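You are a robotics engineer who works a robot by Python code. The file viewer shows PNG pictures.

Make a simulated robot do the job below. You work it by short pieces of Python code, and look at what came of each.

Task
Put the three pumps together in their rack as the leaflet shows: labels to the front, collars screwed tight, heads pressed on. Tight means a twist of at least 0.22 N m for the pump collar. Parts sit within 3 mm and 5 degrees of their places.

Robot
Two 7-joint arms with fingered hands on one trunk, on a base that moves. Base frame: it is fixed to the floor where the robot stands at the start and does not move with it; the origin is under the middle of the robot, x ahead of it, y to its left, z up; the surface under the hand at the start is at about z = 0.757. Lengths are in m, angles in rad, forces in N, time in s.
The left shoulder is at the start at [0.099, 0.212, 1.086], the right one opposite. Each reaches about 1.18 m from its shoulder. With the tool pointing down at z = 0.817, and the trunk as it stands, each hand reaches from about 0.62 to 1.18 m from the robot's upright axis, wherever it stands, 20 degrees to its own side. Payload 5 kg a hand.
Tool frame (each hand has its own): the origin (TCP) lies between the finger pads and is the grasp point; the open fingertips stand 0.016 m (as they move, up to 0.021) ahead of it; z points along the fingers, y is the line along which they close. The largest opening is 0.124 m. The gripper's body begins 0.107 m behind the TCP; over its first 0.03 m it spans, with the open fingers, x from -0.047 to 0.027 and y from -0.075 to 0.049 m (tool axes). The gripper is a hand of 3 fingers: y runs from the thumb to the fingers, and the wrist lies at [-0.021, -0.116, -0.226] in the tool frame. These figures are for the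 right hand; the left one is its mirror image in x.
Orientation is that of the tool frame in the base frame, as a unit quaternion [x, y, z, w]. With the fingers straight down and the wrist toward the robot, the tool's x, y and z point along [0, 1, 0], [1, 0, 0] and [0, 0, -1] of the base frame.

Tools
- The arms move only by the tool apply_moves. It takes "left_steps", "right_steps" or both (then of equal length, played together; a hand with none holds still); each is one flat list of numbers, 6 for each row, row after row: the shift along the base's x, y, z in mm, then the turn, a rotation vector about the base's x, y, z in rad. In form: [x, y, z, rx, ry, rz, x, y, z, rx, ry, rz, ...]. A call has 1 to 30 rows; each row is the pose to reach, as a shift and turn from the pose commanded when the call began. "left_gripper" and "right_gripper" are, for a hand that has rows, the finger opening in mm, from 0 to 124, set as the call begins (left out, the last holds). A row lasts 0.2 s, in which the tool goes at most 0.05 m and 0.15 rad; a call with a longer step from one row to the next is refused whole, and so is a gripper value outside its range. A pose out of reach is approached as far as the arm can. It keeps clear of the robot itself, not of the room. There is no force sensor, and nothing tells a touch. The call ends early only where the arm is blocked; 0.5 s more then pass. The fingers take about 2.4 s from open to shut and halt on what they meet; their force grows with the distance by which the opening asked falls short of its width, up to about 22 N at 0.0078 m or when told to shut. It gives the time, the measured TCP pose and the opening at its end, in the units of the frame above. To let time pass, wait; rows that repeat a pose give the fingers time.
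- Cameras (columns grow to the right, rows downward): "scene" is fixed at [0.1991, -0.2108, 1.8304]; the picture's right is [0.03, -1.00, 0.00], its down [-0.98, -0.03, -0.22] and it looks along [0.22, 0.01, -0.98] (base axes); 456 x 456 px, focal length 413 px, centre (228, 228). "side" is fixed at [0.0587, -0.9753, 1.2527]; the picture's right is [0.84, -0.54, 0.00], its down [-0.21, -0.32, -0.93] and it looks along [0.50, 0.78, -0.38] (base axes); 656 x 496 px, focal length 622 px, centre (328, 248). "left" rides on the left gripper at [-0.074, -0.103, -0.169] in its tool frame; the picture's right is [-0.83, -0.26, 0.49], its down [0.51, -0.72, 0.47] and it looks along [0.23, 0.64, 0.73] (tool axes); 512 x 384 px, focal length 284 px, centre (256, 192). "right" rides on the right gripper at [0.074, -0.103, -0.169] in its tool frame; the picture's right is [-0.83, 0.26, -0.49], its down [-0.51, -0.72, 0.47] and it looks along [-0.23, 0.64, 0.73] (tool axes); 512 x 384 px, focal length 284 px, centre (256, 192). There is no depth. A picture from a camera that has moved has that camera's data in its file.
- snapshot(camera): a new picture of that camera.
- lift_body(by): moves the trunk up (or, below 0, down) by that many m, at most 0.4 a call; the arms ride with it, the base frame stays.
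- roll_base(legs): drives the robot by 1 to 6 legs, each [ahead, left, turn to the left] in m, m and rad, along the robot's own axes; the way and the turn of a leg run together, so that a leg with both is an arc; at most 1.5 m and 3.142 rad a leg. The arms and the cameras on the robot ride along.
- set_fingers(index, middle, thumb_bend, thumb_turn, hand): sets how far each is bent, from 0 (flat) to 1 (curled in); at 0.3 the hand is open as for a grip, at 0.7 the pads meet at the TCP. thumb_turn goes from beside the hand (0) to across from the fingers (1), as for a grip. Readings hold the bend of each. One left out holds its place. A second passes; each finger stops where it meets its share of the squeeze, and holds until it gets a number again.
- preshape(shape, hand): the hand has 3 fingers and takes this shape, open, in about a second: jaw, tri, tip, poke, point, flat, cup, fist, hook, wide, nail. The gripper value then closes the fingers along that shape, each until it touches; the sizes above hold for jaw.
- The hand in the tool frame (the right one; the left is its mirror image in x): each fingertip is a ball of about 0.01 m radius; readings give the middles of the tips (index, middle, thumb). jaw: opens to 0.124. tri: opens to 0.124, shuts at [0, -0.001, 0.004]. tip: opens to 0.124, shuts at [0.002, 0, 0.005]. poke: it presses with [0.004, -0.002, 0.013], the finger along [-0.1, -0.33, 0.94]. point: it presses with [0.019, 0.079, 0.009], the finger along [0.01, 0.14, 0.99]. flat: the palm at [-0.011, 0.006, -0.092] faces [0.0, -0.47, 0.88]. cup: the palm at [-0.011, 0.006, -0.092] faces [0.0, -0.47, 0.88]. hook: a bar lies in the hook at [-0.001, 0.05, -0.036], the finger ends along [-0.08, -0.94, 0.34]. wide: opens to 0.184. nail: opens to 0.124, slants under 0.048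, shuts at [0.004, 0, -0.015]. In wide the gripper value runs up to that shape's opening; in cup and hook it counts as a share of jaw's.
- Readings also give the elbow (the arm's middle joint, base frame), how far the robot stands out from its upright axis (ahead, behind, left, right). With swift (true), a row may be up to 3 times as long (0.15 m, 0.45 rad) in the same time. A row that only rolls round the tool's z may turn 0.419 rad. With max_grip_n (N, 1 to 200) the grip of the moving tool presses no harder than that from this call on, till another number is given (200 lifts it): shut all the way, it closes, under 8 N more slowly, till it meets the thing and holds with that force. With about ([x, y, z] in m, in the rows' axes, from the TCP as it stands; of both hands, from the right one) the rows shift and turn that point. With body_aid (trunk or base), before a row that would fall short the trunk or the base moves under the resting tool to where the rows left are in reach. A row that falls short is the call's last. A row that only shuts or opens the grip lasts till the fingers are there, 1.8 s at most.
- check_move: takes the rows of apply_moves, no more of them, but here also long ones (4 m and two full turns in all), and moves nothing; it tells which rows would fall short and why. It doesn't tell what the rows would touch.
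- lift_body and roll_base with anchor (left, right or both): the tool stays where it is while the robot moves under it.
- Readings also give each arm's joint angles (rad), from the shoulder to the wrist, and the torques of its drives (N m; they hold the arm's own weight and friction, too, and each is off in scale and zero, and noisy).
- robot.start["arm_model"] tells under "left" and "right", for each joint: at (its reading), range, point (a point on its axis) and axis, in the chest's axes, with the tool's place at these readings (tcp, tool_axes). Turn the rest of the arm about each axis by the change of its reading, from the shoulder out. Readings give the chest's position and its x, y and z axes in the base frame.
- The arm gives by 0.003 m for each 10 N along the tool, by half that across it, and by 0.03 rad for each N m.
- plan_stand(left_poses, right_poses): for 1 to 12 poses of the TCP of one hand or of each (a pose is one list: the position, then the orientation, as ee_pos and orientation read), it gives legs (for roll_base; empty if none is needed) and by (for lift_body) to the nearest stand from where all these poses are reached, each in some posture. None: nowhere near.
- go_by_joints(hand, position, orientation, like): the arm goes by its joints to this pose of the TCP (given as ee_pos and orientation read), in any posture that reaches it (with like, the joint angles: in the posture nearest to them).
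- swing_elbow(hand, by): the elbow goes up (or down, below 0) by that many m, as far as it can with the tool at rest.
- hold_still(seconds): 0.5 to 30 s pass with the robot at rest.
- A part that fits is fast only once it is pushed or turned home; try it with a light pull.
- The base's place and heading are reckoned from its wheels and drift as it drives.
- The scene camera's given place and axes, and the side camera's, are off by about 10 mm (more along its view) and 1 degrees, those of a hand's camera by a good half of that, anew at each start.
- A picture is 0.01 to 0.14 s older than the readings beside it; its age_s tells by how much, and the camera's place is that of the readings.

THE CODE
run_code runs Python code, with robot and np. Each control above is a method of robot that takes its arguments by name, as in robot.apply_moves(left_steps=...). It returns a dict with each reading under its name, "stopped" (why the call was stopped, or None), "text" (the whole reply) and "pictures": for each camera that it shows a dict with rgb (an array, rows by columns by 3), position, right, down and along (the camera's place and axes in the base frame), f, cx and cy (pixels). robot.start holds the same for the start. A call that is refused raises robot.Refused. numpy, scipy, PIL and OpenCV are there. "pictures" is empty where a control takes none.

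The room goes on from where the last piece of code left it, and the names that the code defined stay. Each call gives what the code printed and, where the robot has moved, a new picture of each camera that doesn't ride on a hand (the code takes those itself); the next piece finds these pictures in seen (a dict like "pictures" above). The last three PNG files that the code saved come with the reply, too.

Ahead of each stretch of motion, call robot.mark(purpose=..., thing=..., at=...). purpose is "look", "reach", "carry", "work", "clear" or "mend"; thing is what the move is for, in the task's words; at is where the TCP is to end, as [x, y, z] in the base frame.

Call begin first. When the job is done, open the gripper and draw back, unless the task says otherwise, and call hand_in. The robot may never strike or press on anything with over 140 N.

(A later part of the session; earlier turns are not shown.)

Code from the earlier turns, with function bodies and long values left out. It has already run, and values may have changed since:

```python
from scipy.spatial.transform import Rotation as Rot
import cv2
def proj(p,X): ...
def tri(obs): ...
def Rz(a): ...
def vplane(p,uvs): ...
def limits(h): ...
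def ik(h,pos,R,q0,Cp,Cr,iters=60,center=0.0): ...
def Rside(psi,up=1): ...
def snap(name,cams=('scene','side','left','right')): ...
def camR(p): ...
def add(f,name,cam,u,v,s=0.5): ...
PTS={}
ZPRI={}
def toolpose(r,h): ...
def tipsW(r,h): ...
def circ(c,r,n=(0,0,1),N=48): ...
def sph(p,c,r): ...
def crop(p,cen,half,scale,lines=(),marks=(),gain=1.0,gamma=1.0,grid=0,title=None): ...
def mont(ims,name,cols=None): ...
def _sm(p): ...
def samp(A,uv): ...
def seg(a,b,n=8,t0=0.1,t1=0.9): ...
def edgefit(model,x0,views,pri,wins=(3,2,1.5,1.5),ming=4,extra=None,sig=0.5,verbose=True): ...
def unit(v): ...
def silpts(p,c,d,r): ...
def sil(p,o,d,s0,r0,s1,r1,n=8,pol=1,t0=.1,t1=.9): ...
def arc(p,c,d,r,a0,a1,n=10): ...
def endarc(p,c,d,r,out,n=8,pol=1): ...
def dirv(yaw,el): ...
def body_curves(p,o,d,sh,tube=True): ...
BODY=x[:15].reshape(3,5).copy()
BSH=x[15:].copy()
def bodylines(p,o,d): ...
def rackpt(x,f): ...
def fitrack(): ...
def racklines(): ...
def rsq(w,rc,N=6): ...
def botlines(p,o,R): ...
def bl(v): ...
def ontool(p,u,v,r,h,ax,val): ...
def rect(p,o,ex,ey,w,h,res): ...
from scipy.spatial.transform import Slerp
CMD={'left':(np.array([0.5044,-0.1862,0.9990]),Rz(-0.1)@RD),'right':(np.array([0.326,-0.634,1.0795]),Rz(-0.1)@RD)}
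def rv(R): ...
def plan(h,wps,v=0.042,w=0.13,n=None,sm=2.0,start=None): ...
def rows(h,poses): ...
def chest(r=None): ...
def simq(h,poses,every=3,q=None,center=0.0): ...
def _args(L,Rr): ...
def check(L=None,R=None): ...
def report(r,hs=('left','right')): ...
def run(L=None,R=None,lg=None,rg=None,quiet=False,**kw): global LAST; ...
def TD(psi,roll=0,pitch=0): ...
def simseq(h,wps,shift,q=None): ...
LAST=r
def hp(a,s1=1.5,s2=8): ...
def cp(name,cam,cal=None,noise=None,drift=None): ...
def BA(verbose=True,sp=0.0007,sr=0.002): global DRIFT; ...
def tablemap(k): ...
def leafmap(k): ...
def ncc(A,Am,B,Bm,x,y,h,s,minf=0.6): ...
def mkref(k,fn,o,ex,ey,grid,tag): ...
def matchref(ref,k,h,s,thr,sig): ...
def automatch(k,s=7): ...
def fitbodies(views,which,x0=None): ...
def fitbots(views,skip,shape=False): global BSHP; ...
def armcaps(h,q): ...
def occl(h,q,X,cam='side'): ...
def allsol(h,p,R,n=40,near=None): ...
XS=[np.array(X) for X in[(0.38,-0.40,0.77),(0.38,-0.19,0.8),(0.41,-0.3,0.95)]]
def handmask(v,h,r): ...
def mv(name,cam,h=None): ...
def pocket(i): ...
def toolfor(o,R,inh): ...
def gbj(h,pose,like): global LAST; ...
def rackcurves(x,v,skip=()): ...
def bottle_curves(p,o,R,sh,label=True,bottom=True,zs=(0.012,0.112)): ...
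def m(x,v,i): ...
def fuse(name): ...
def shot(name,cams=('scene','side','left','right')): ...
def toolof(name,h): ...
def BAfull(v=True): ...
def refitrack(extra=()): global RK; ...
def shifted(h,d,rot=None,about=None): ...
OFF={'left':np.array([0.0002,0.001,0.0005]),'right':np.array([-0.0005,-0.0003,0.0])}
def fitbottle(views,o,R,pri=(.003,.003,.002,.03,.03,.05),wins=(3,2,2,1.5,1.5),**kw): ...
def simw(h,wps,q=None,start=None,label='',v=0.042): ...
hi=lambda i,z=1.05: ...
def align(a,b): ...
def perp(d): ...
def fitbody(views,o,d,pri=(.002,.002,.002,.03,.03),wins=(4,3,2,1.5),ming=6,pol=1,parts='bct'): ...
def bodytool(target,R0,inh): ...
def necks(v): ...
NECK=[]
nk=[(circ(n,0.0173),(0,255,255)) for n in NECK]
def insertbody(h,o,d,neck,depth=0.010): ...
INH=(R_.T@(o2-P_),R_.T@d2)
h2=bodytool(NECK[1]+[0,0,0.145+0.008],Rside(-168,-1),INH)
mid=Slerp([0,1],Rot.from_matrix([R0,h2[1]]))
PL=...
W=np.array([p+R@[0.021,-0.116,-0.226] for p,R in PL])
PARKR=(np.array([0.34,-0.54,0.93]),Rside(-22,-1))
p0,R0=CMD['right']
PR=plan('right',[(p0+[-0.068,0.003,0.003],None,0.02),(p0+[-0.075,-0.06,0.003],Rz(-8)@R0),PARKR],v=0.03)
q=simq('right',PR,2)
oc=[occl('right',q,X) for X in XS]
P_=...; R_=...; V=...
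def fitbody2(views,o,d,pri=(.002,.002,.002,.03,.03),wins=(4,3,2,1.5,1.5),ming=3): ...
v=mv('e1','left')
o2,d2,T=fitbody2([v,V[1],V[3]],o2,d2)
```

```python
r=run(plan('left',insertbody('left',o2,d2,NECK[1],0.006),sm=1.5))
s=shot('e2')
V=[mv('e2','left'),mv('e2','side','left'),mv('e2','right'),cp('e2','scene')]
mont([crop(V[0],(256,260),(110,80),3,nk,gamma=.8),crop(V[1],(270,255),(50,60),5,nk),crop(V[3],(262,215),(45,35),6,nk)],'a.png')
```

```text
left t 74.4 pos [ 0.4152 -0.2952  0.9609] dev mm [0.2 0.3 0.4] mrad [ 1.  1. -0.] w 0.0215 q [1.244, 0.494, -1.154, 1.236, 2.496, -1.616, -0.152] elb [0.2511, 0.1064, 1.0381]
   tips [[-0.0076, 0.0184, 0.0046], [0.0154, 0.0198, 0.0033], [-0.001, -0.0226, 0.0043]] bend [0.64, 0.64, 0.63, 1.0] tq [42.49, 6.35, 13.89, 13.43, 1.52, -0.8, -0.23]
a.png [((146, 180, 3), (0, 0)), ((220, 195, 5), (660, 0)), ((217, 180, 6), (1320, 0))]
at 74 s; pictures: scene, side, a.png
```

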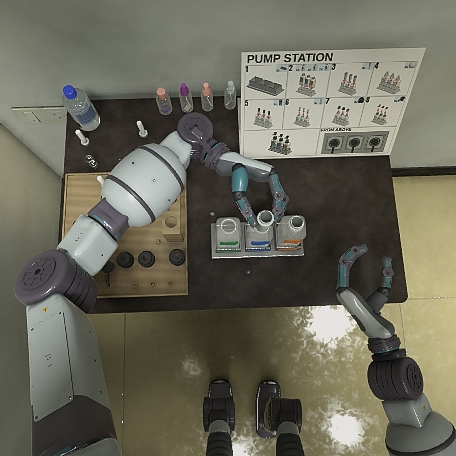

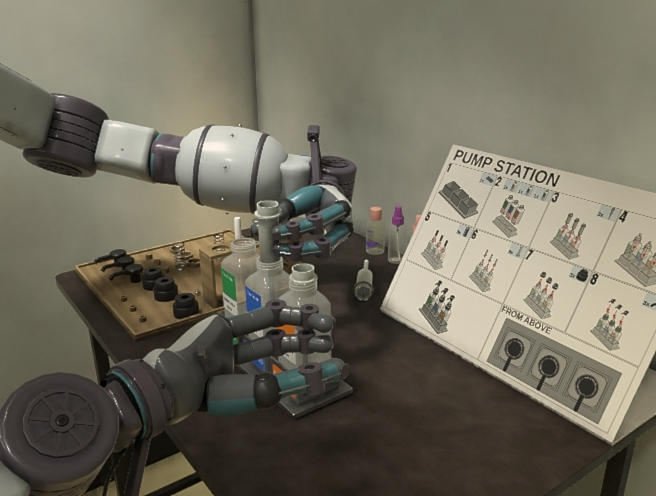

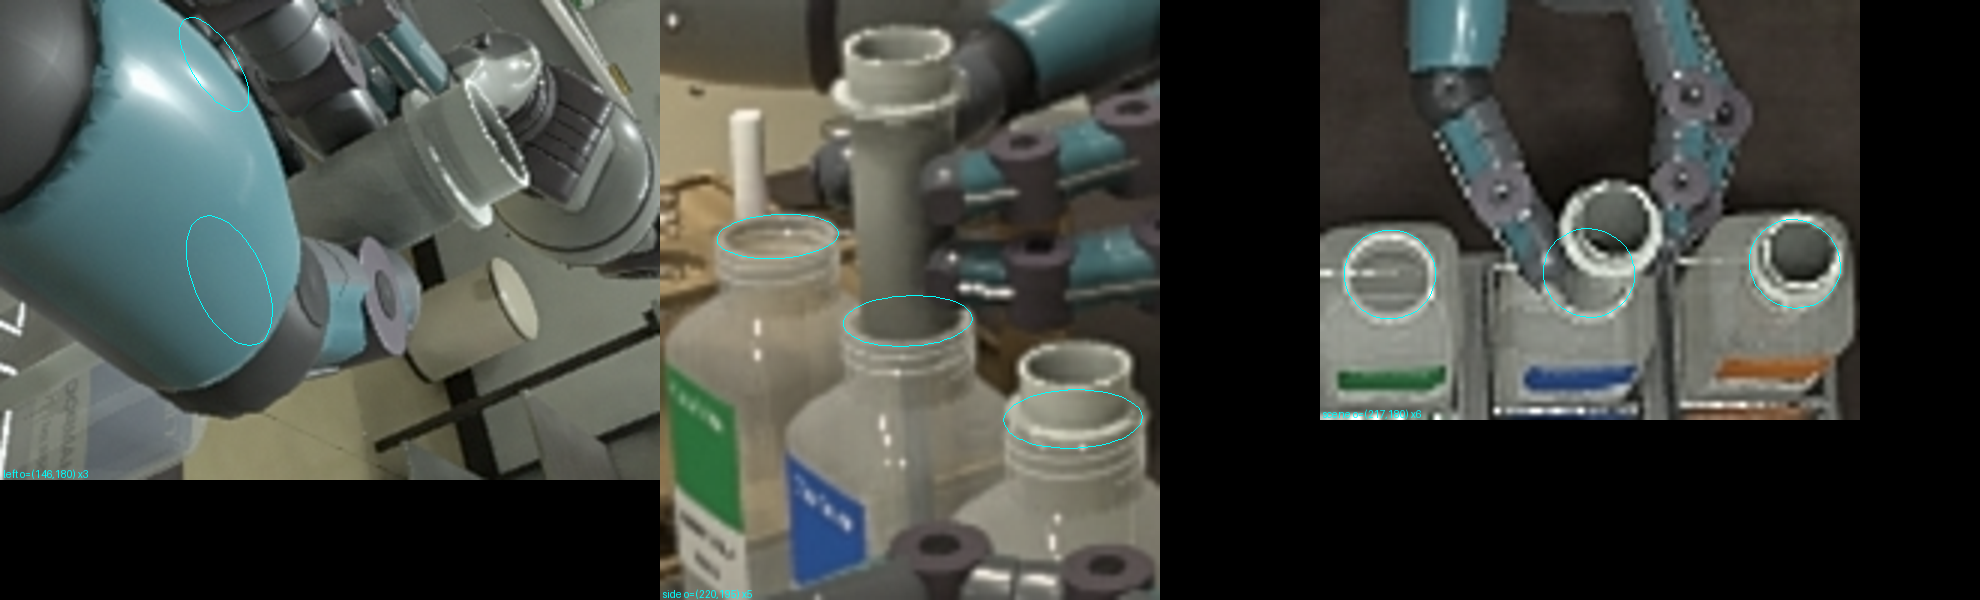

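```python
robot.mark(purpose='clear',thing='pump body in the blue bottle',at=[0.47,-0.285,0.975])
r=run([CMD['left']],lg=44)
s=shot('e3',('side','scene'))
mont([crop(cp('e3','side'),(270,255),(50,60),5,nk),crop(cp('e3','scene'),(262,215),(45,35),6,nk)],'a.png')
g1=BODY[0,:3]+dirv(*BODY[0,3:])*0.028;ps1=np.degrees(BODY[0,3])-90;Rg1=TD(ps1+1.5)
G1=np.r_[g1[:2],0.7775]+Rg1@[0,0.002,0]-OFF['left'];print(G1)
p0,R0=CMD['left']
PL=plan('left',[(p0+[0.045,0.012,0.02],None,0.025),(G1+[-0.02,0.01,0.17],Rg1),(G1+[0,0,0.07],Rg1,0.035),(G1+[0,0,0.025],Rg1,0.02),(G1,Rg1,0.012)])
q=simq('left',PL,3)
W=np.array([p+R@[0.021,-0.116,-0.226] for p,R in PL]);print('wrist',W[W[:,0].argmax()])
K=np.array([p+R@[-0.02,0.07,-0.04] for p,R in PL]);print(np.round(K[::2],3))
print(robot.check_move(**_args(PL,None))['text'])
```

```text
left t 75.8 pos [ 0.4151 -0.2951  0.9611] dev mm [0.1 0.4 0.6] mrad [ 2. -0.  0.] w 0.0436 q [1.244, 0.496, -1.154, 1.237, 2.496, -1.616, -0.152] elb [0.2511, 0.1064, 1.0381]
   tips [[-0.0079, 0.0316, 0.0051], [0.0167, 0.032, 0.0054], [0.0, -0.0329, 0.0037]] bend [0.55, 0.56, 0.57, 1.0] tq [42.42, 6.43, 14.86, 12.87, 1.65, -0.65, -0.23]
a.png [((220, 195, 5), (0, 0)), ((217, 180, 6), (540, 0))]
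[ 0.6594 -0.1741  0.777 ]
l 2 [ 0.457 -0.283  0.977] [ 1.31  0.46 -1.15  1.12  2.49 -1.68 -0.17] err 0.0 marg 0.33 elb [0.27 0.09 1.06]
l 5 [ 0.502 -0.256  0.973] [ 1.4   0.55 -1.17  1.19  2.29 -1.53 -0.2 ] err 0.0 marg 0.48 elb [0.28 0.13 1.1 ]
l 8 [ 0.544 -0.227  0.965] [ 1.47  0.65 -1.2   1.34  2.05 -1.32 -0.17] err 0.0 marg 0.69 elb [0.27 0.17 1.14]
l 11 [ 0.587 -0.199  0.957] [ 1.54  0.74 -1.27  1.5   1.74 -1.1  -0.06] err 0.0 marg 0.91 elb [0.25 0.21 1.17]
l 14 [ 0.629 -0.171  0.948] [ 1.59  0.8  -1.36  1.64  1.31 -0.93  0.19] err 0.0 marg 0.87 elb [0.24 0.23 1.19]
l 17 [ 0.655 -0.172  0.87 ] [ 1.51  0.75 -1.41  1.56  1.13 -0.82  0.23] err 0.0 marg 0.95 elb [0.25 0.21 1.16]
l 20 [ 0.659 -0.174  0.803] [ 1.45  0.7  -1.43  1.47  1.1  -0.73  0.21] err 0.0 marg 1.04 elb [0.25 0.19 1.13]
l 23 [ 0.659 -0.174  0.777] [ 1.42  0.68 -1.44  1.43  1.09 -0.69  0.19] err 0.0 marg 1.08 elb [0.25 0.18 1.12]
wrist [ 0.666  -0.0909  1.0291]
[[ 0.474 -0.355  0.983]
 [ 0.51  -0.344  0.997]
 [ 0.541 -0.324  0.998]
 [ 0.57  -0.304  0.997]
 [ 0.597 -0.284  0.995]
 [ 0.623 -0.265  0.993]
 [ 0.649 -0.246  0.991]
 [ 0.674 -0.229  0.987]
 [ 0.692 -0.226  0.943]
 [ 0.703 -0.232  0.882]
 [ 0.703 -0.232  0.843]
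 [ 0.703 -0.232  0.82 ]]
every row is in reach
left fingertips at the last pose, as now bent (base frame): [[0.68, -0.199, 0.773], [0.694, -0.18, 0.773], [0.633, -0.154, 0.774]]
at 76 s; pictures: scene, side, a.png
```

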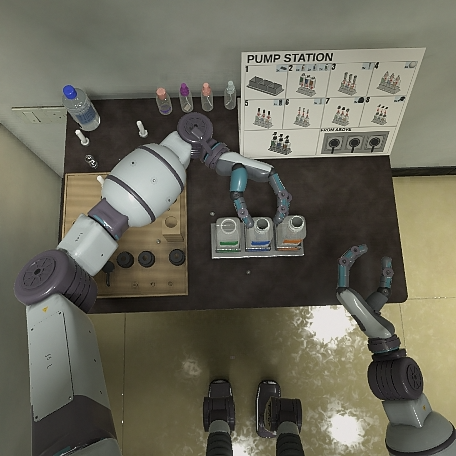

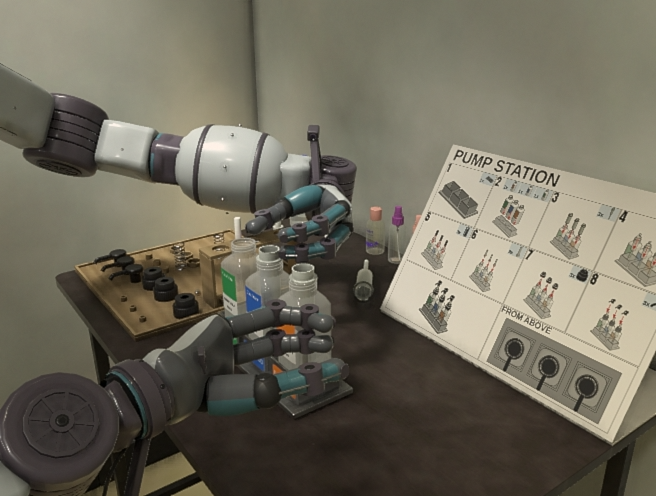

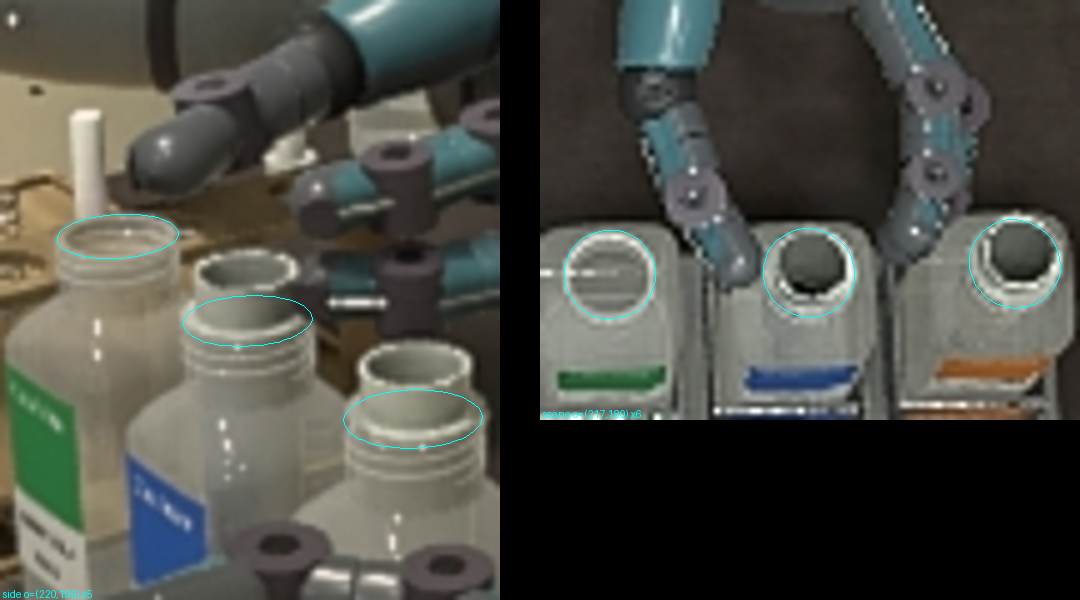

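```python
robot.mark(purpose='reach',thing='third pump body',at=[float(x) for x in G1])
r=run(PL)
s=shot('f1');automatch(('f1','left'));BAfull(None)
v=mv('f1','left');mont([crop(v,(256,192),(256,192),2,bodylines(v,BODY[0,:3],dirv(*BODY[0,3:]))+[(sph(v,t,.01),(0,255,0)) for t in tipsW(LAST,'left')],gamma=.8)],'left.png')
```

```text
left t 81.2 pos [ 0.6588 -0.1731  0.7779] dev mm [-0.6  1.   0.9] mrad [-5.  2. -2.] w 0.0435 q [1.419, 0.688, -1.422, 1.436, 1.096, -0.7, 0.178] elb [0.2488, 0.1844, 1.1164]
   tips [[-0.0079, 0.0316, 0.0051], [0.0167, 0.032, 0.0054], [0.0, -0.0329, 0.0037]] bend [0.55, 0.56, 0.56, 1.0] tq [42.87, 8.26, 16.52, 9.97, -0.44, 0.98, 0.0]
('f1', 'left') table (2, array([-1.1, -2.4])) leaflet (8, array([ 1.1, -2.4]))
left.png [((0, 0, 2), (0, 0))]
at 81 s; pictures: scene, side, left.png
```

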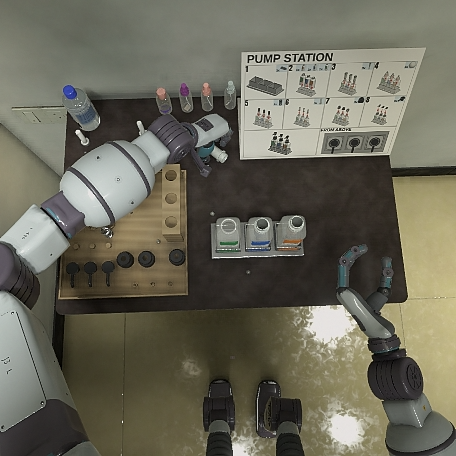

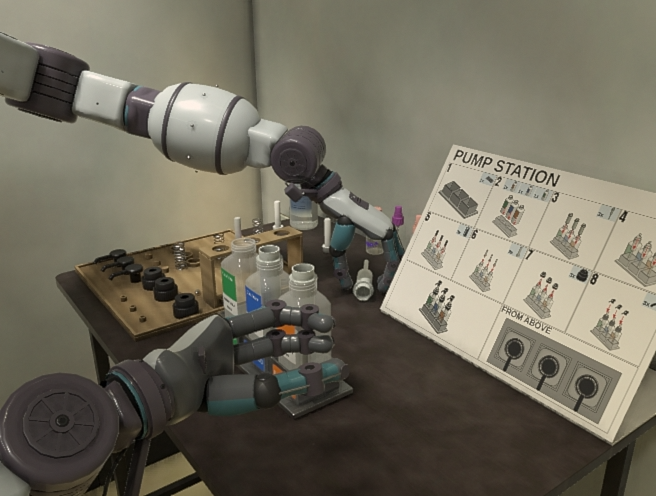

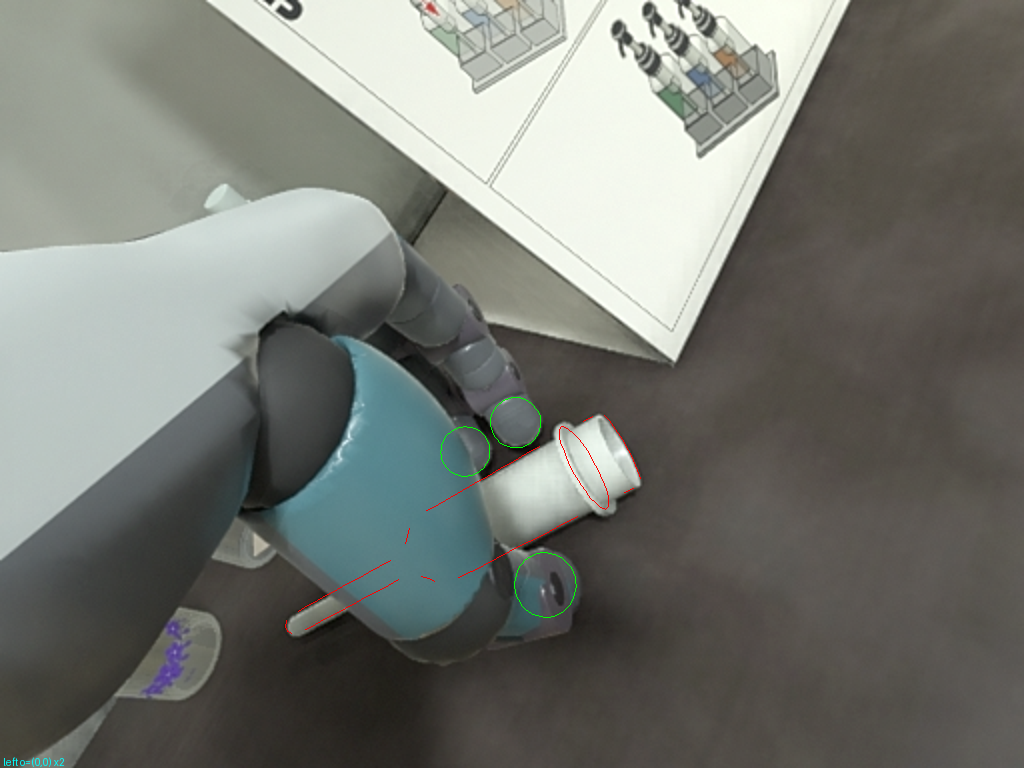

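```python
r=run([CMD['left']],lg=0,max_grip_n=10)
s=shot('f2');automatch(('f2','left'));BAfull(None)
v=mv('f2','left');cv2.circle(v['mask'].view(np.uint8),(158,308),14,1,-1)
o1,d1,T=fitbody([v,mv('f2','side','left'),mv('f2','scene','left')],BODY[0,:3],dirv(*BODY[0,3:]),wins=(4,3,2,1.5));print(o1,d1)
P_,R_=toolof('f2','left');INH=(R_.T@(o1-P_),R_.T@d1);print(INH,(P_-CMD['left'][0])*1000)
h1=bodytool(NECK[0]+[0,0,0.145+0.008],Rside(-145,-1),INH);h1=(h1[0]-OFF['left'],h1[1]);print(h1[0])
p0,R0=CMD['left']
mid=Slerp([0,1],Rot.from_matrix([R0,h1[1]]))
PL=plan('left',[(p0+[-0.003,0.002,0.085],None,0.028),((0.565,-0.19,1.0),mid(0.5).as_matrix()),(h1[0]+[0.04,0.008,0.012],h1[1]),(*h1,0.025)])
simq('left',PL,3)
print(np.round(np.array([p+R@(INH[0]+INH[1]*0.145) for p,R in PL])[::2],3))
W=np.array([p+R@[0.021,-0.116,-0.226] for p,R in PL]);print('wrist',W[W[:,0].argmax()])
print(robot.check_move(**_args(PL,None))['text'])
```

```text
left t 82.5 pos [ 0.6588 -0.1729  0.7781] dev mm [-0.6  1.2  1.1] mrad [-5.  2. -2.] w 0.0219 q [1.421, 0.688, -1.422, 1.436, 1.094, -0.7, 0.18] elb [0.2488, 0.1844, 1.1164]
   tips [[-0.0084, 0.0176, 0.0045], [0.0158, 0.0186, 0.0047], [0.0001, -0.0258, 0.0038]] bend [0.64, 0.64, 0.61, 1.0] tq [42.55, 8.52, 17.1, 9.89, -0.24, 0.73, -0.07]
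('f2', 'left') table (2, array([-1.1, -2.4])) leaflet (8, array([ 1.2, -2.3]))
fit [(23, 74, 0.26), (41, 74, 0.17), (20, 74, 0.09)]
d [ -0.6   0.2  -0.2 -85.3  33. ] +- [0.2 0.2 0.3 5.8 2.7]
[ 0.64   -0.1937  0.775 ] [0.5907 0.8062 0.0349]
(array([-0.0277, -0.003 ,  0.0028]), array([ 0.9991, -0.0128, -0.0394])) [-0.33    0.849   0.6578]
[ 0.4105 -0.2209  1.0495]
l 2 [ 0.658 -0.173  0.83 ] [ 1.47  0.72 -1.41  1.51  1.11 -0.77  0.21] err 0.0 marg 1.0 elb [0.25 0.2  1.14]
l 5 [ 0.631 -0.177  0.901] [ 1.52  0.77 -1.34  1.53  1.47 -0.87  0.06] err 0.0 marg 0.98 elb [0.24 0.22 1.16]
l 8 [ 0.589 -0.185  0.964] [ 1.49  0.79 -1.22  1.47  1.9  -1.04 -0.09] err 0.0 marg 0.96 elb [0.23 0.22 1.16]
l 11 [ 0.542 -0.195  1.012] [ 1.41  0.79 -1.12  1.43  2.23 -1.19 -0.11] err 0.0 marg 0.64 elb [0.22 0.23 1.14]
l 14 [ 0.489 -0.205  1.041] [ 1.29  0.78 -1.05  1.44  2.5  -1.28 -0.09] err 0.0 marg 0.36 elb [0.2  0.22 1.1 ]
l 17 [ 0.432 -0.217  1.056] [ 1.16  0.8  -1.01  1.54  2.69 -1.28 -0.06] err 0.0 marg 0.17 elb [0.17 0.23 1.07]
l 19 [ 0.411 -0.221  1.049] [ 1.13  0.83 -1.01  1.6   2.69 -1.25 -0.07] err 0.0 marg 0.17 elb [0.16 0.24 1.07]
[[ 0.725 -0.077  0.787]
 [ 0.724 -0.076  0.833]
 [ 0.712 -0.079  0.87 ]
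 [ 0.684 -0.091  0.885]
 [ 0.65  -0.108  0.901]
 [ 0.61  -0.129  0.916]
 [ 0.561 -0.154  0.919]
 [ 0.508 -0.181  0.927]
 [ 0.454 -0.207  0.939]
 [ 0.413 -0.218  0.934]]
wrist [0.6177 0.0127 1.1425]
every row is in reach
left fingertips at the last pose, as now bent (base frame): [[0.417, -0.238, 1.059], [0.417, -0.239, 1.035], [0.392, -0.201, 1.05]]
at 83 s; pictures: scene, side
```

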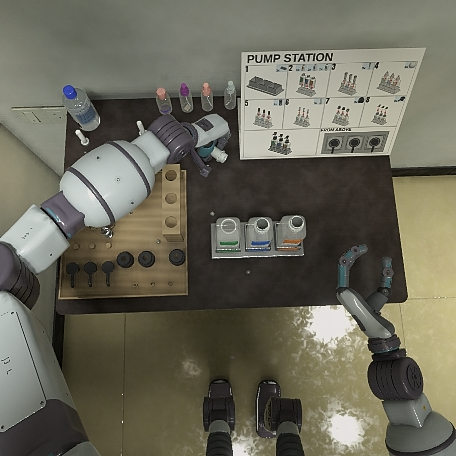

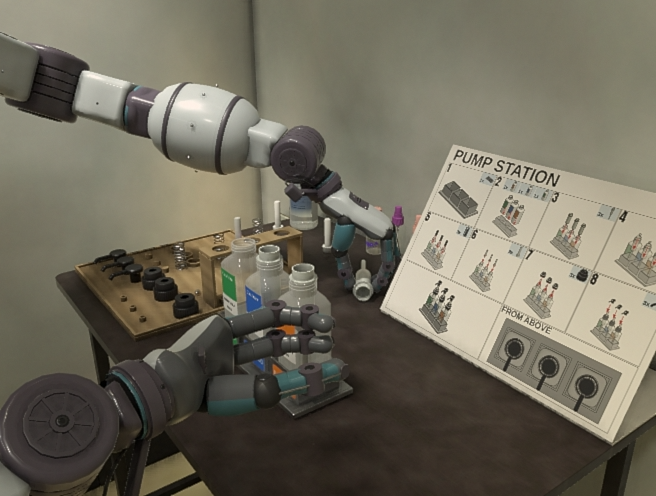

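```python
robot.mark(purpose='carry',thing='pump body to the green bottle',at=[0.41,-0.221,0.96])
r=run(PL)
s=shot('f3');automatch(('f3','left'));automatch(('f3','right'));BAfull(None)
P_,R_=toolof('f3','left');v=mv('f3','left');cv2.circle(v['mask'].view(np.uint8),(158,308),14,1,-1)
V=[v,mv('f3','side','left'),cp('f3','scene')]
o1,d1,T=fitbody2(V,P_+R_@INH[0],R_@INH[1],wins=(5,4,3,2,1.5,1.5));print(o1,d1,'end',o1+d1*0.0695,'tip',o1+d1*0.145,NECK[0])
mont([crop(v,(160,300),(45,40),7,bodylines(v,o1,d1)+nk,list(T[0]),gamma=.7),crop(v,(295,240),(45,40),7,bodylines(v,o1,d1)+nk,list(T[0]),gamma=.7),crop(V[2],(230,215),(22,22),12,[circ(o1-d1*0.014,0.0137,d1)]+nk,list(T[2])),crop(V[1],(243,190),(45,70),4,bodylines(V[1],o1,d1)+nk,list(T[1]))],'a.png',2)
```

```text
left t 87.0 pos [ 0.4094 -0.2199  1.0502] dev mm [-1.1  1.   0.7] mrad [-3. -4.  1.] w 0.0196 q [0.991, 0.756, -0.801, 1.597, 2.548, -1.306, 0.031] elb [0.1444, 0.2213, 1.0247]
   tips [[-0.008, 0.0187, 0.0052], [0.0158, 0.0186, 0.0047], [-0.0007, -0.0239, 0.0045]] bend [0.65, 0.64, 0.62, 1.0] tq [34.95, 15.46, 14.52, 13.58, 1.71, -0.36, -0.3]
('f3', 'left') table (1, array([1.9, 0.2])) leaflet (23, array([ 2.7, -3.3]))
('f3', 'right') table (0, None) leaflet (57, array([-0.1, -3.2]))
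fit [(38, 94, 0.26), (72, 94, 0.19), (17, 20, 0.39)]
d [-1.2 -0.6 -1.7  7.7 25. ] +- [0.2 0.4 0.1 9.1 4.4]
[ 0.406  -0.2182  1.0753] [-0.0208 -0.0086 -0.9997] end [ 0.4045 -0.2188  1.0059] tip [ 0.403  -0.2195  0.9304] [ 0.4074 -0.2182  0.9247]
a.png [((115, 260, 7), (0, 0)), ((250, 200, 7), (630, 0)), ((208, 193, 12), (0, 560)), ((198, 120, 4), (630, 560))]
at 87 s; pictures: scene, side, a.png
```

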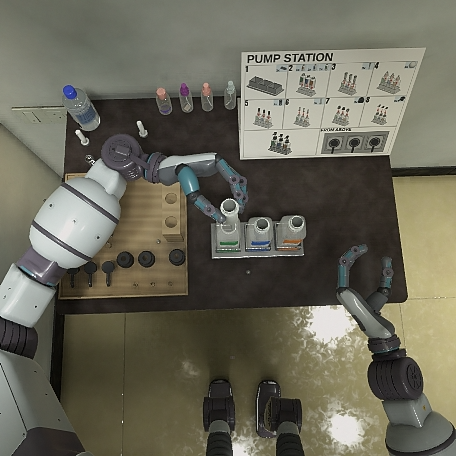

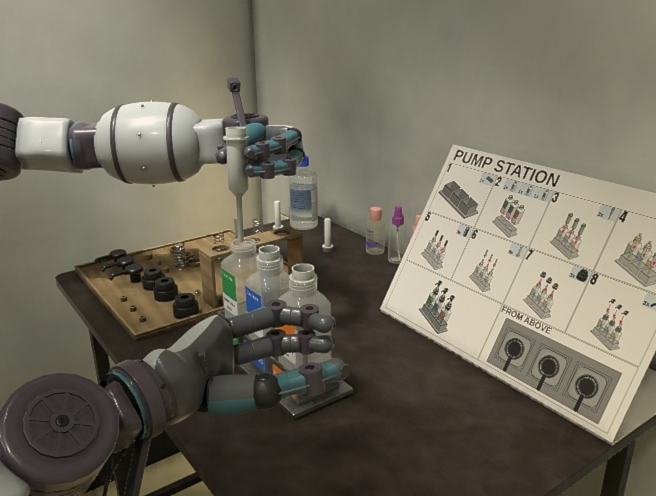

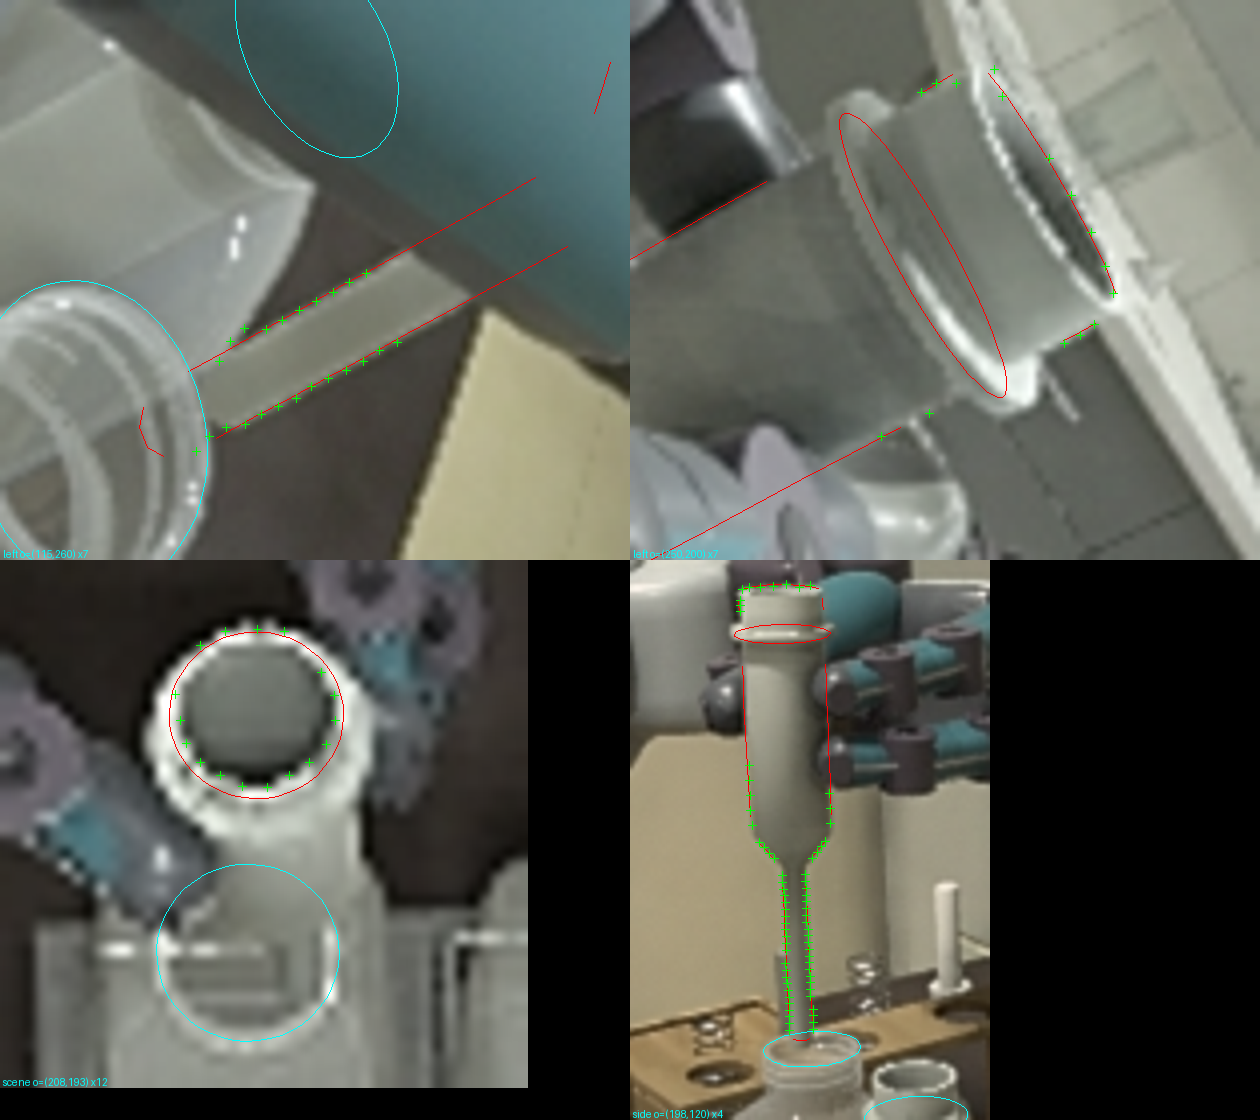

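```python
r=run(plan('left',insertbody('left',o1,d1,NECK[0],0.006),sm=1.5))
s=shot('f4',('side','scene'))
robot.mark(purpose='clear',thing='pump body in the green bottle',at=[0.45,-0.19,0.98])
r=run([CMD['left']],lg=44)
s=shot('f5')
mont([crop(cp(n,'side'),(262,250),(55,65),5,nk) for n in['f4','f5']]+[crop(cp('f5','scene'),(255,215),(50,35),5,nk)],'a.png')
```

```text
left t 89.0 pos [ 0.4129 -0.2201  0.9634] dev mm [0.4 0.6 1. ] mrad [ 3. -2.  4.] w 0.0154 q [0.946, 0.696, -0.827, 1.461, 2.494, -1.367, -0.101] elb [0.1376, 0.1966, 0.9986]
   tips [[-0.0076, 0.016, 0.0049], [0.0148, 0.016, 0.0041], [0.0011, -0.0223, 0.0042]] bend [0.65, 0.66, 0.64, 1.0] tq [34.88, 14.55, 13.88, 15.65, 1.48, -0.56, -0.18]
left t 90.5 pos [ 0.4128 -0.2201  0.9637] dev mm [0.3 0.6 1.3] mrad [ 3. -2.  4.] w 0.0445 q [0.946, 0.696, -0.827, 1.463, 2.494, -1.367, -0.101] elb [0.1376, 0.1966, 0.9986]
   tips [[-0.0078, 0.032, 0.0048], [0.0157, 0.0318, 0.0049], [0.0001, -0.0333, 0.003]] bend [0.55, 0.56, 0.55, 1.0] tq [33.66, 14.4, 13.87, 15.18, 1.49, -0.59, -0.19]
a.png [((207, 185, 5), (0, 0)), ((207, 185, 5), (550, 0)), ((205, 180, 5), (1100, 0))]
at 91 s; pictures: scene, side, a.png
```

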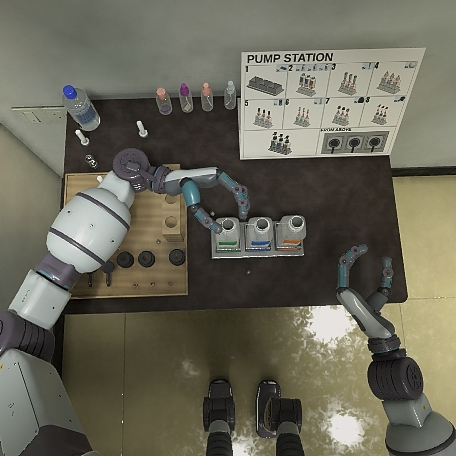

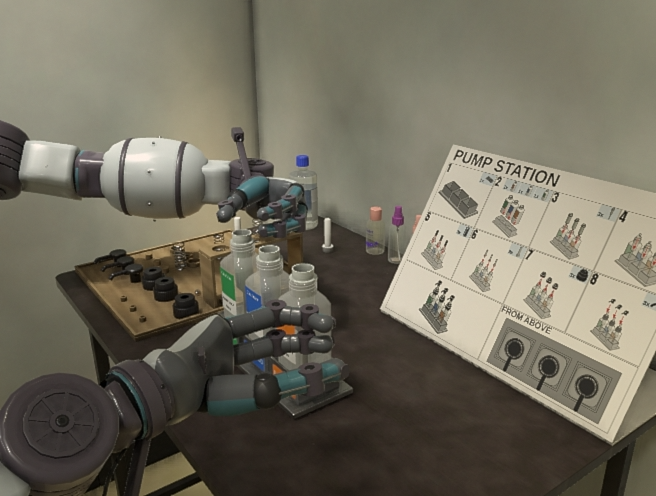

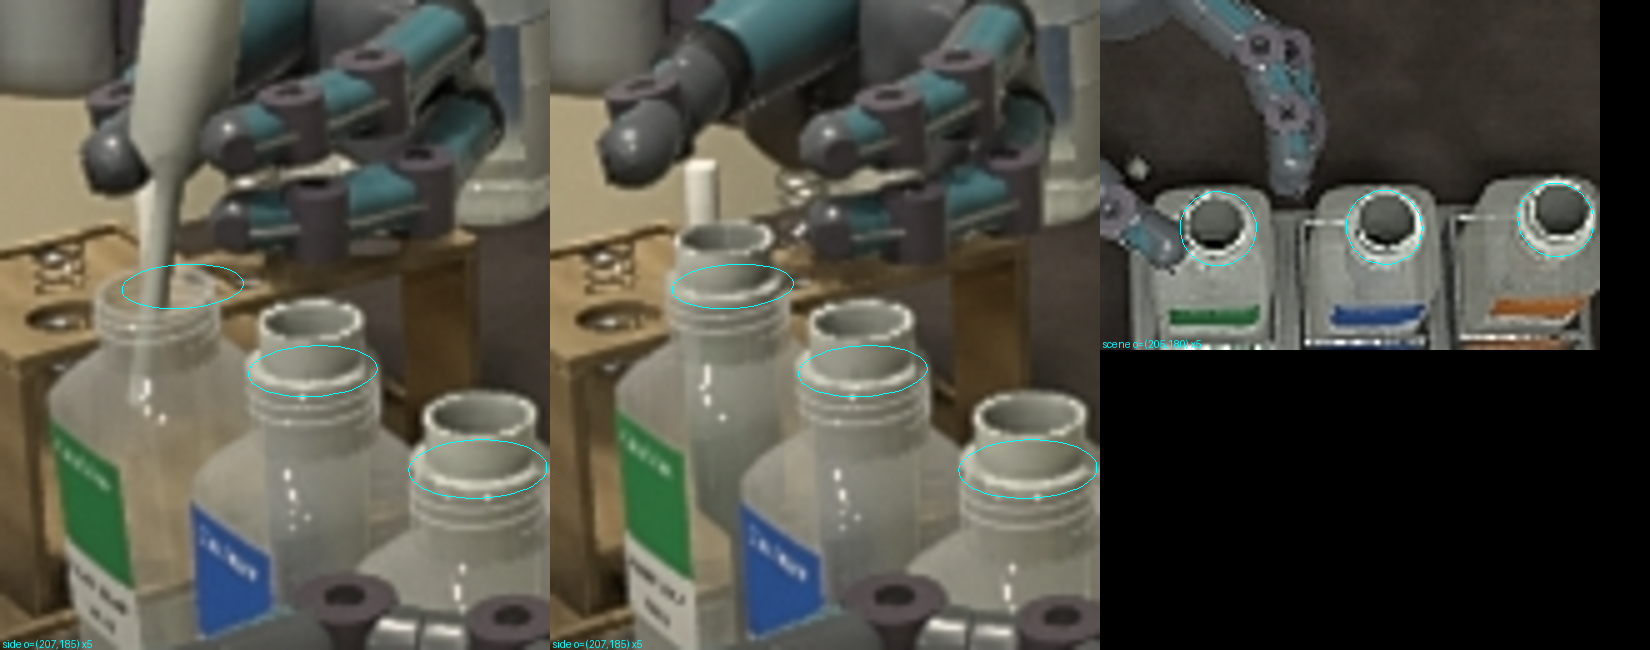

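```python
mont([crop(cp('f3','left'),(135,320),(40,35),8,gamma=.8),crop(cp('e1','left'),(145,312),(40,35),8,gamma=.8),crop(cp('f3','side'),(243,238),(25,25),12),crop(cp('f3','right'),proj(cp('f3','right'),NECK[0]),(30,30),10,nk)],'a.png',2)
mont([crop(cp('f4','side'),(245,210),(45,80),6,nk),crop(cp('f4','scene'),(230,215),(35,35),9,nk)],'b.png')
```

```text
a.png [((95, 285, 8), (0, 0)), ((105, 277, 8), (640, 0)), ((218, 213, 12), (0, 600)), ((313, -13, 10), (640, 600))]
b.png [((200, 130, 6), (0, 0)), ((195, 180, 9), (630, 0))]
at 91 s; pictures: a.png, b.png
```

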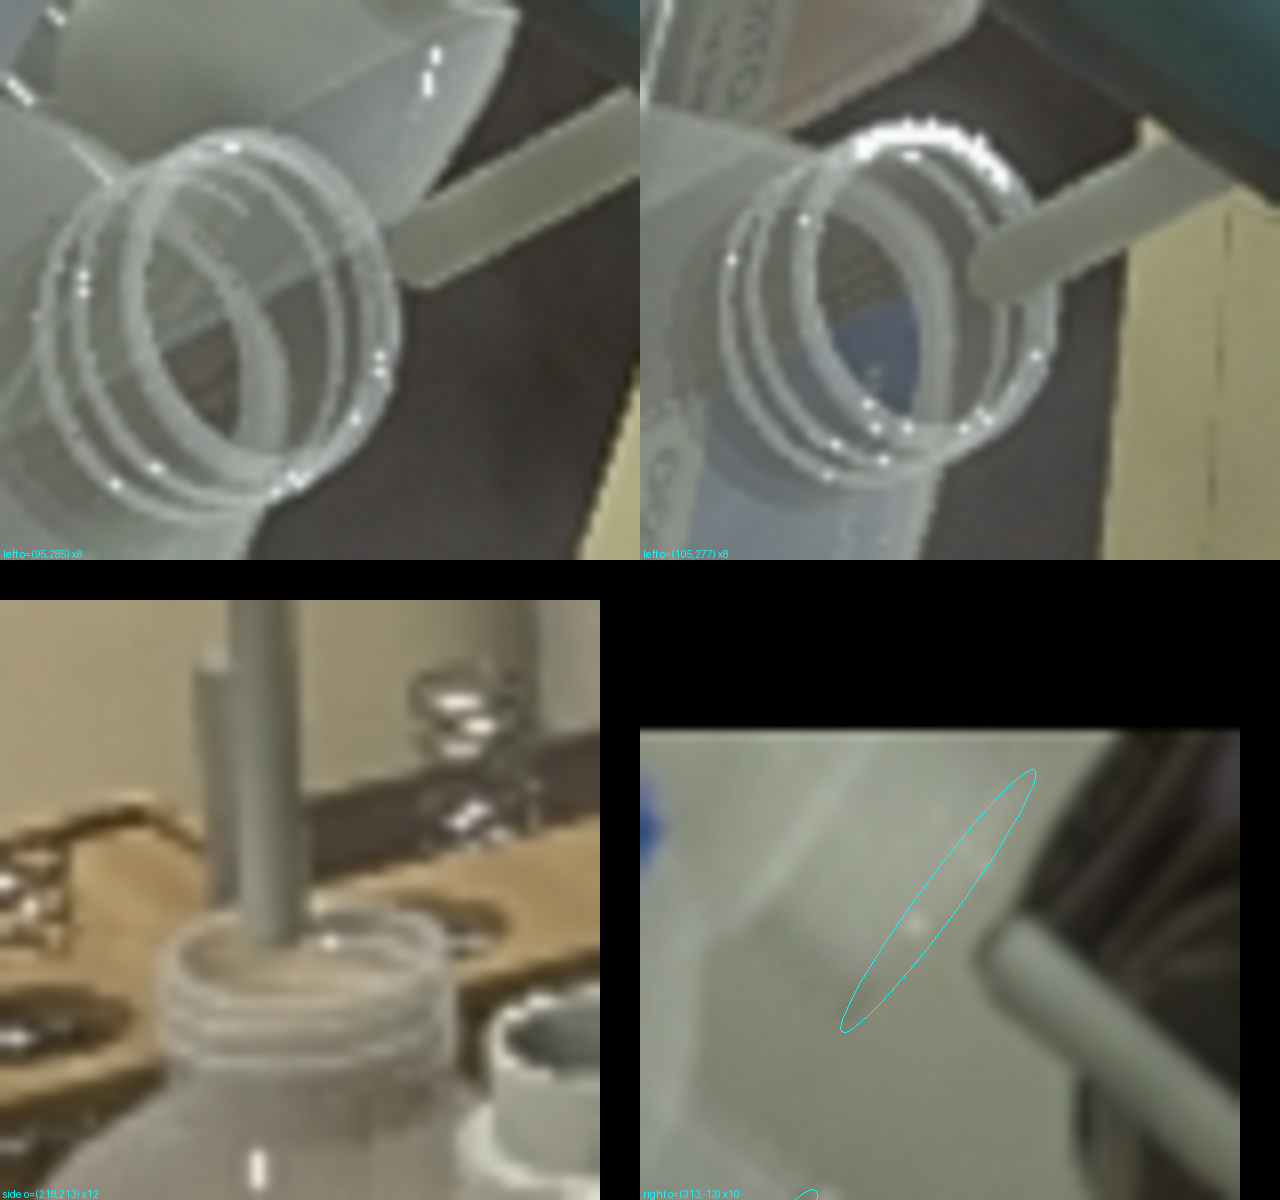

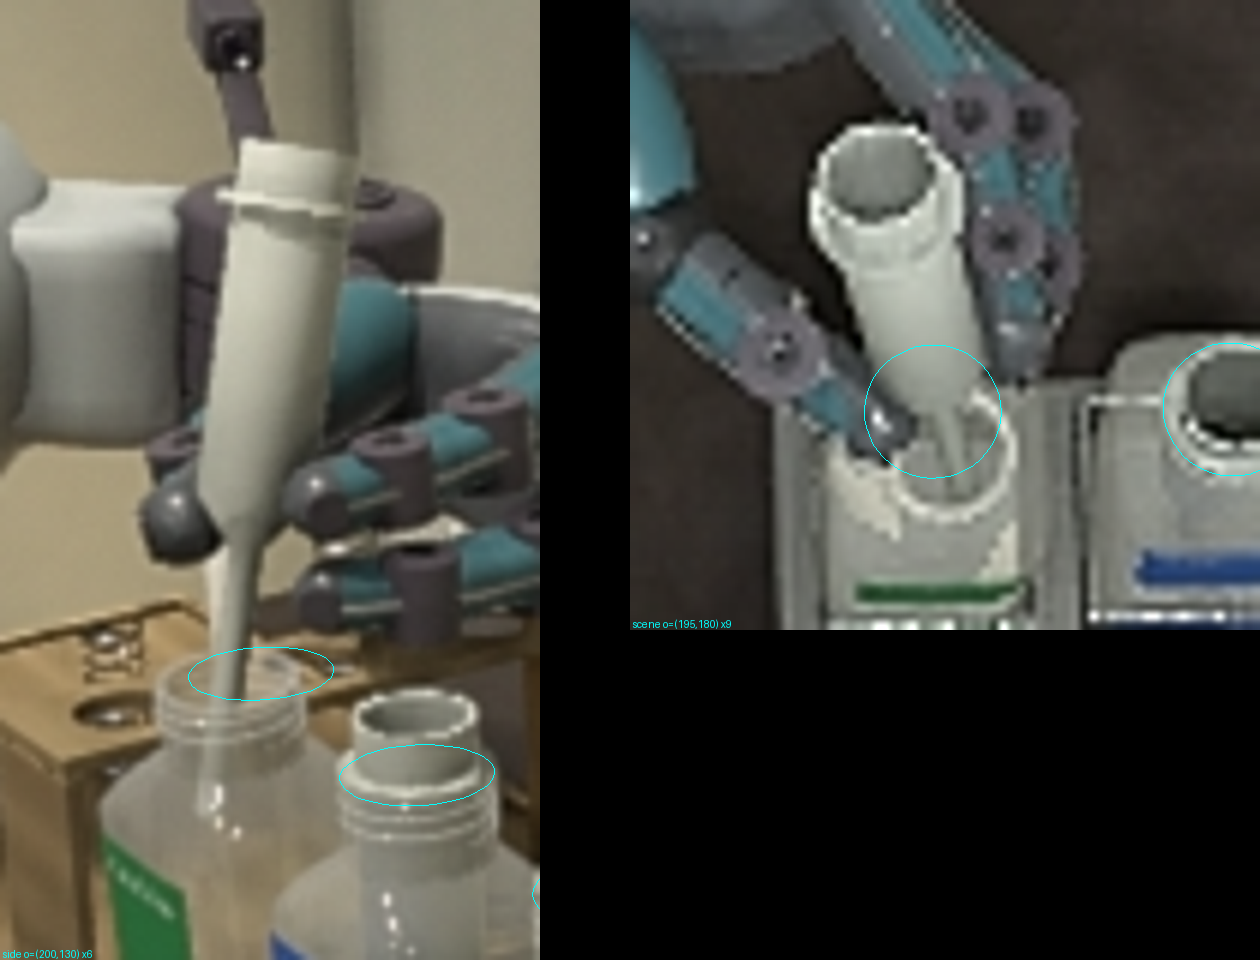

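```python
print('tip was at',tri([(cp('f3','left'),146.5,316.5),(cp('f3','side'),240.6,241.7),(cp('f3','right'),348,22.5)]))
for f in['ballfront','ballmid']:ZPRI.pop(f,None)
BAfull(None)
def fitball(views,c,r=None,wins=(4,3,2,1.5),pri=.002,zp=.002):
    def m(x,v,i):return [(sph(v,x[:3],x[3])[::2],0)]
    x,s,T=edgefit(m,[*c,r or 0.006],views,[pri,pri,zp,0 if r else .001],wins=wins,ming=5);print(x,s*1000);return x,T
VB2=[mv('d2','left'),mv('d1','left'),mv('a7','left'),mv('a3','right'),mv('s2','left'),cp('s0','scene')]
x2,T2=fitball(VB2,PTS['ballmid'])
VB1=[mv('a7','left'),mv('a8','left'),mv('a9','left'),cp('s0','side'),cp('s0','scene')]
x1,T1=fitball(VB1,PTS['ballfront'])
VB3=[mv('a2','left'),mv('b1','left'),cp('s0','side'),cp('s0','scene')]
x3,T3=fitball(VB3,PTS['balltray'])
BALL=[x1[:3],x2[:3],x3[:3]]
mont([crop(v,x[:3],14,9,[sph(v,x[:3],x[3])],gamma=.8) for VV_,x in[(VB2,x2),(VB1,x1),(VB3,x3)] for v in VV_],'a.png',5)
```

```text
tip was at (array([ 0.3987, -0.2291,  0.9313]), [array([ 0.6, -0.7]), array([ 0.4, -0.2]), array([ 0.1, -1.1])])
fit [(25, 25, 0.39), (24, 25, 0.41), (24, 25, 1.0), (24, 25, 0.54), (24, 25, 0.62), (25, 25, 0.48)]
[ 0.4806 -0.1746  0.7634  0.0045] [0.0795 0.0736 0.1994 0.0513]
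fit [(25, 25, 0.19), (25, 25, 0.43), (25, 25, 0.25), (24, 25, 0.8), (24, 25, 0.36)]
[ 0.3226 -0.2718  0.7656  0.0043] [0.099  0.1589 0.2916 0.0691]
fit [(21, 25, 0.42), (23, 25, 0.46), (18, 25, 0.52), (25, 25, 0.17)]
[ 0.3971 -0.0327  0.7729  0.0039] [0.165  0.1568 0.3203 0.1095]
a.png [((336, 196, 9), (0, 0)), ((363, 243, 9), (252, 0)), ((267, 339, 9), (504, 0)), ((9, 226, 9), (756, 0)), ((328, 313, 9), (1008, 0)), ((198, 199, 9), (0, 252)), ((360, 206, 9), (252, 252)), ((356, 202, 9), (504, 252)), ((350, 190, 9), (756, 252)), ((198, 358, 9), (1008, 252)), ((234, 258, 9), (0, 504)), ((458, 356, 9), (252, 504)), ((345, 109, 9), (504, 504)), ((183, 277, 9), (756, 504)), ((144, 228, 9), (1008, 504))]
at 91 s; pictures: a.png
```

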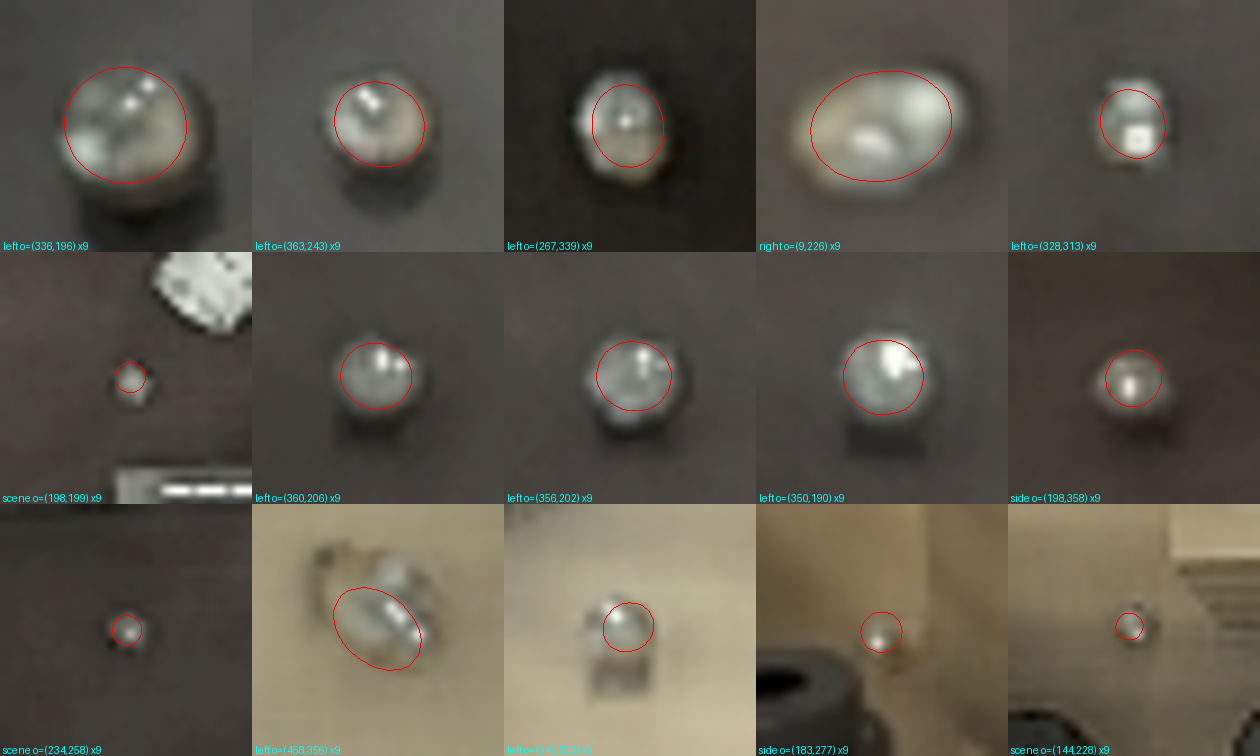

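```python
BALL=[np.array([0.3226,-0.2722,0.763]),np.array([0.4806,-0.1746,0.763]),np.array([0.3975,-0.0335,0.772])]
robot.mark(purpose='clear',thing='pump body in the green bottle',at=[0.45,-0.195,0.985])
r=run(plan('left',[shifted('left',[0.036,0.025,0.022])],v=0.025,sm=1.2),quiet=True)
robot.mark(purpose='reach',thing='ball behind the rack',at=[0.4806,-0.1746,0.76])
r=robot.preshape(shape='nail',hand='left');LAST=r;report(r,['left']);print(r['left_shape'])
Rn=TD(-60)
PL=plan('left',[(BALL[1]+[0.015,0.005,0.17],Rn),(BALL[1]+[0,0,0.06]-Rn@[-0.004,0,0],Rn,0.03)])
simq('left',PL,3);print(robot.check_move(**_args(PL,None))['text'])
```

```text
left t 92.6 pos [ 0.4466 -0.1958  0.9844] dev mm [-1.9 -0.1 -0. ] mrad [ 3. -2.  4.] w 0.1203 q [1.007, 0.684, -0.806, 1.375, 2.506, -1.44, -0.077] elb [0.1562, 0.1904, 1.0123]
   tips [[-0.0003, 0.0695, 0.0042], [0.0131, -0.0056, -0.0541], [-0.0006, -0.0712, 0.0031]] bend [0.31, 0.92, 0.31, 0.98] tq [36.09, 14.94, 13.62, 14.31, 1.61, -0.48, -0.29]
nail
l 2 [ 0.456 -0.191  0.976] [ 1.07  0.71 -0.83  1.41  2.35 -1.42 -0.16] err 0.0 marg 0.51 elb [0.17 0.2  1.03]
l 5 [ 0.468 -0.185  0.964] [ 1.14  0.78 -0.87  1.54  2.1  -1.32 -0.23] err 0.0 marg 0.68 elb [0.17 0.23 1.07]
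l 8 [ 0.479 -0.179  0.951] [ 1.2   0.84 -0.91  1.7   1.82 -1.2  -0.25] err 0.0 marg 0.8 elb [0.17 0.25 1.09]
l 11 [ 0.491 -0.172  0.938] [ 1.23  0.89 -0.98  1.88  1.46 -1.09 -0.2 ] err 0.0 marg 0.63 elb [0.16 0.26 1.11]
l 14 [ 0.49  -0.171  0.882] [ 1.17  0.9  -1.04  1.93  1.23 -0.99 -0.18] err 0.0 marg 0.58 elb [0.15 0.26 1.1 ]
l 17 [ 0.484 -0.173  0.823] [ 1.1   0.88 -1.07  1.88  1.18 -0.92 -0.21] err 0.0 marg 0.63 elb [0.14 0.26 1.07]
every row is in reach
left fingertips at the last pose, as now bent (base frame): [[0.518, -0.232, 0.82], [0.492, -0.161, 0.878], [0.448, -0.11, 0.821]]
at 93 s; pictures: scene, side
```

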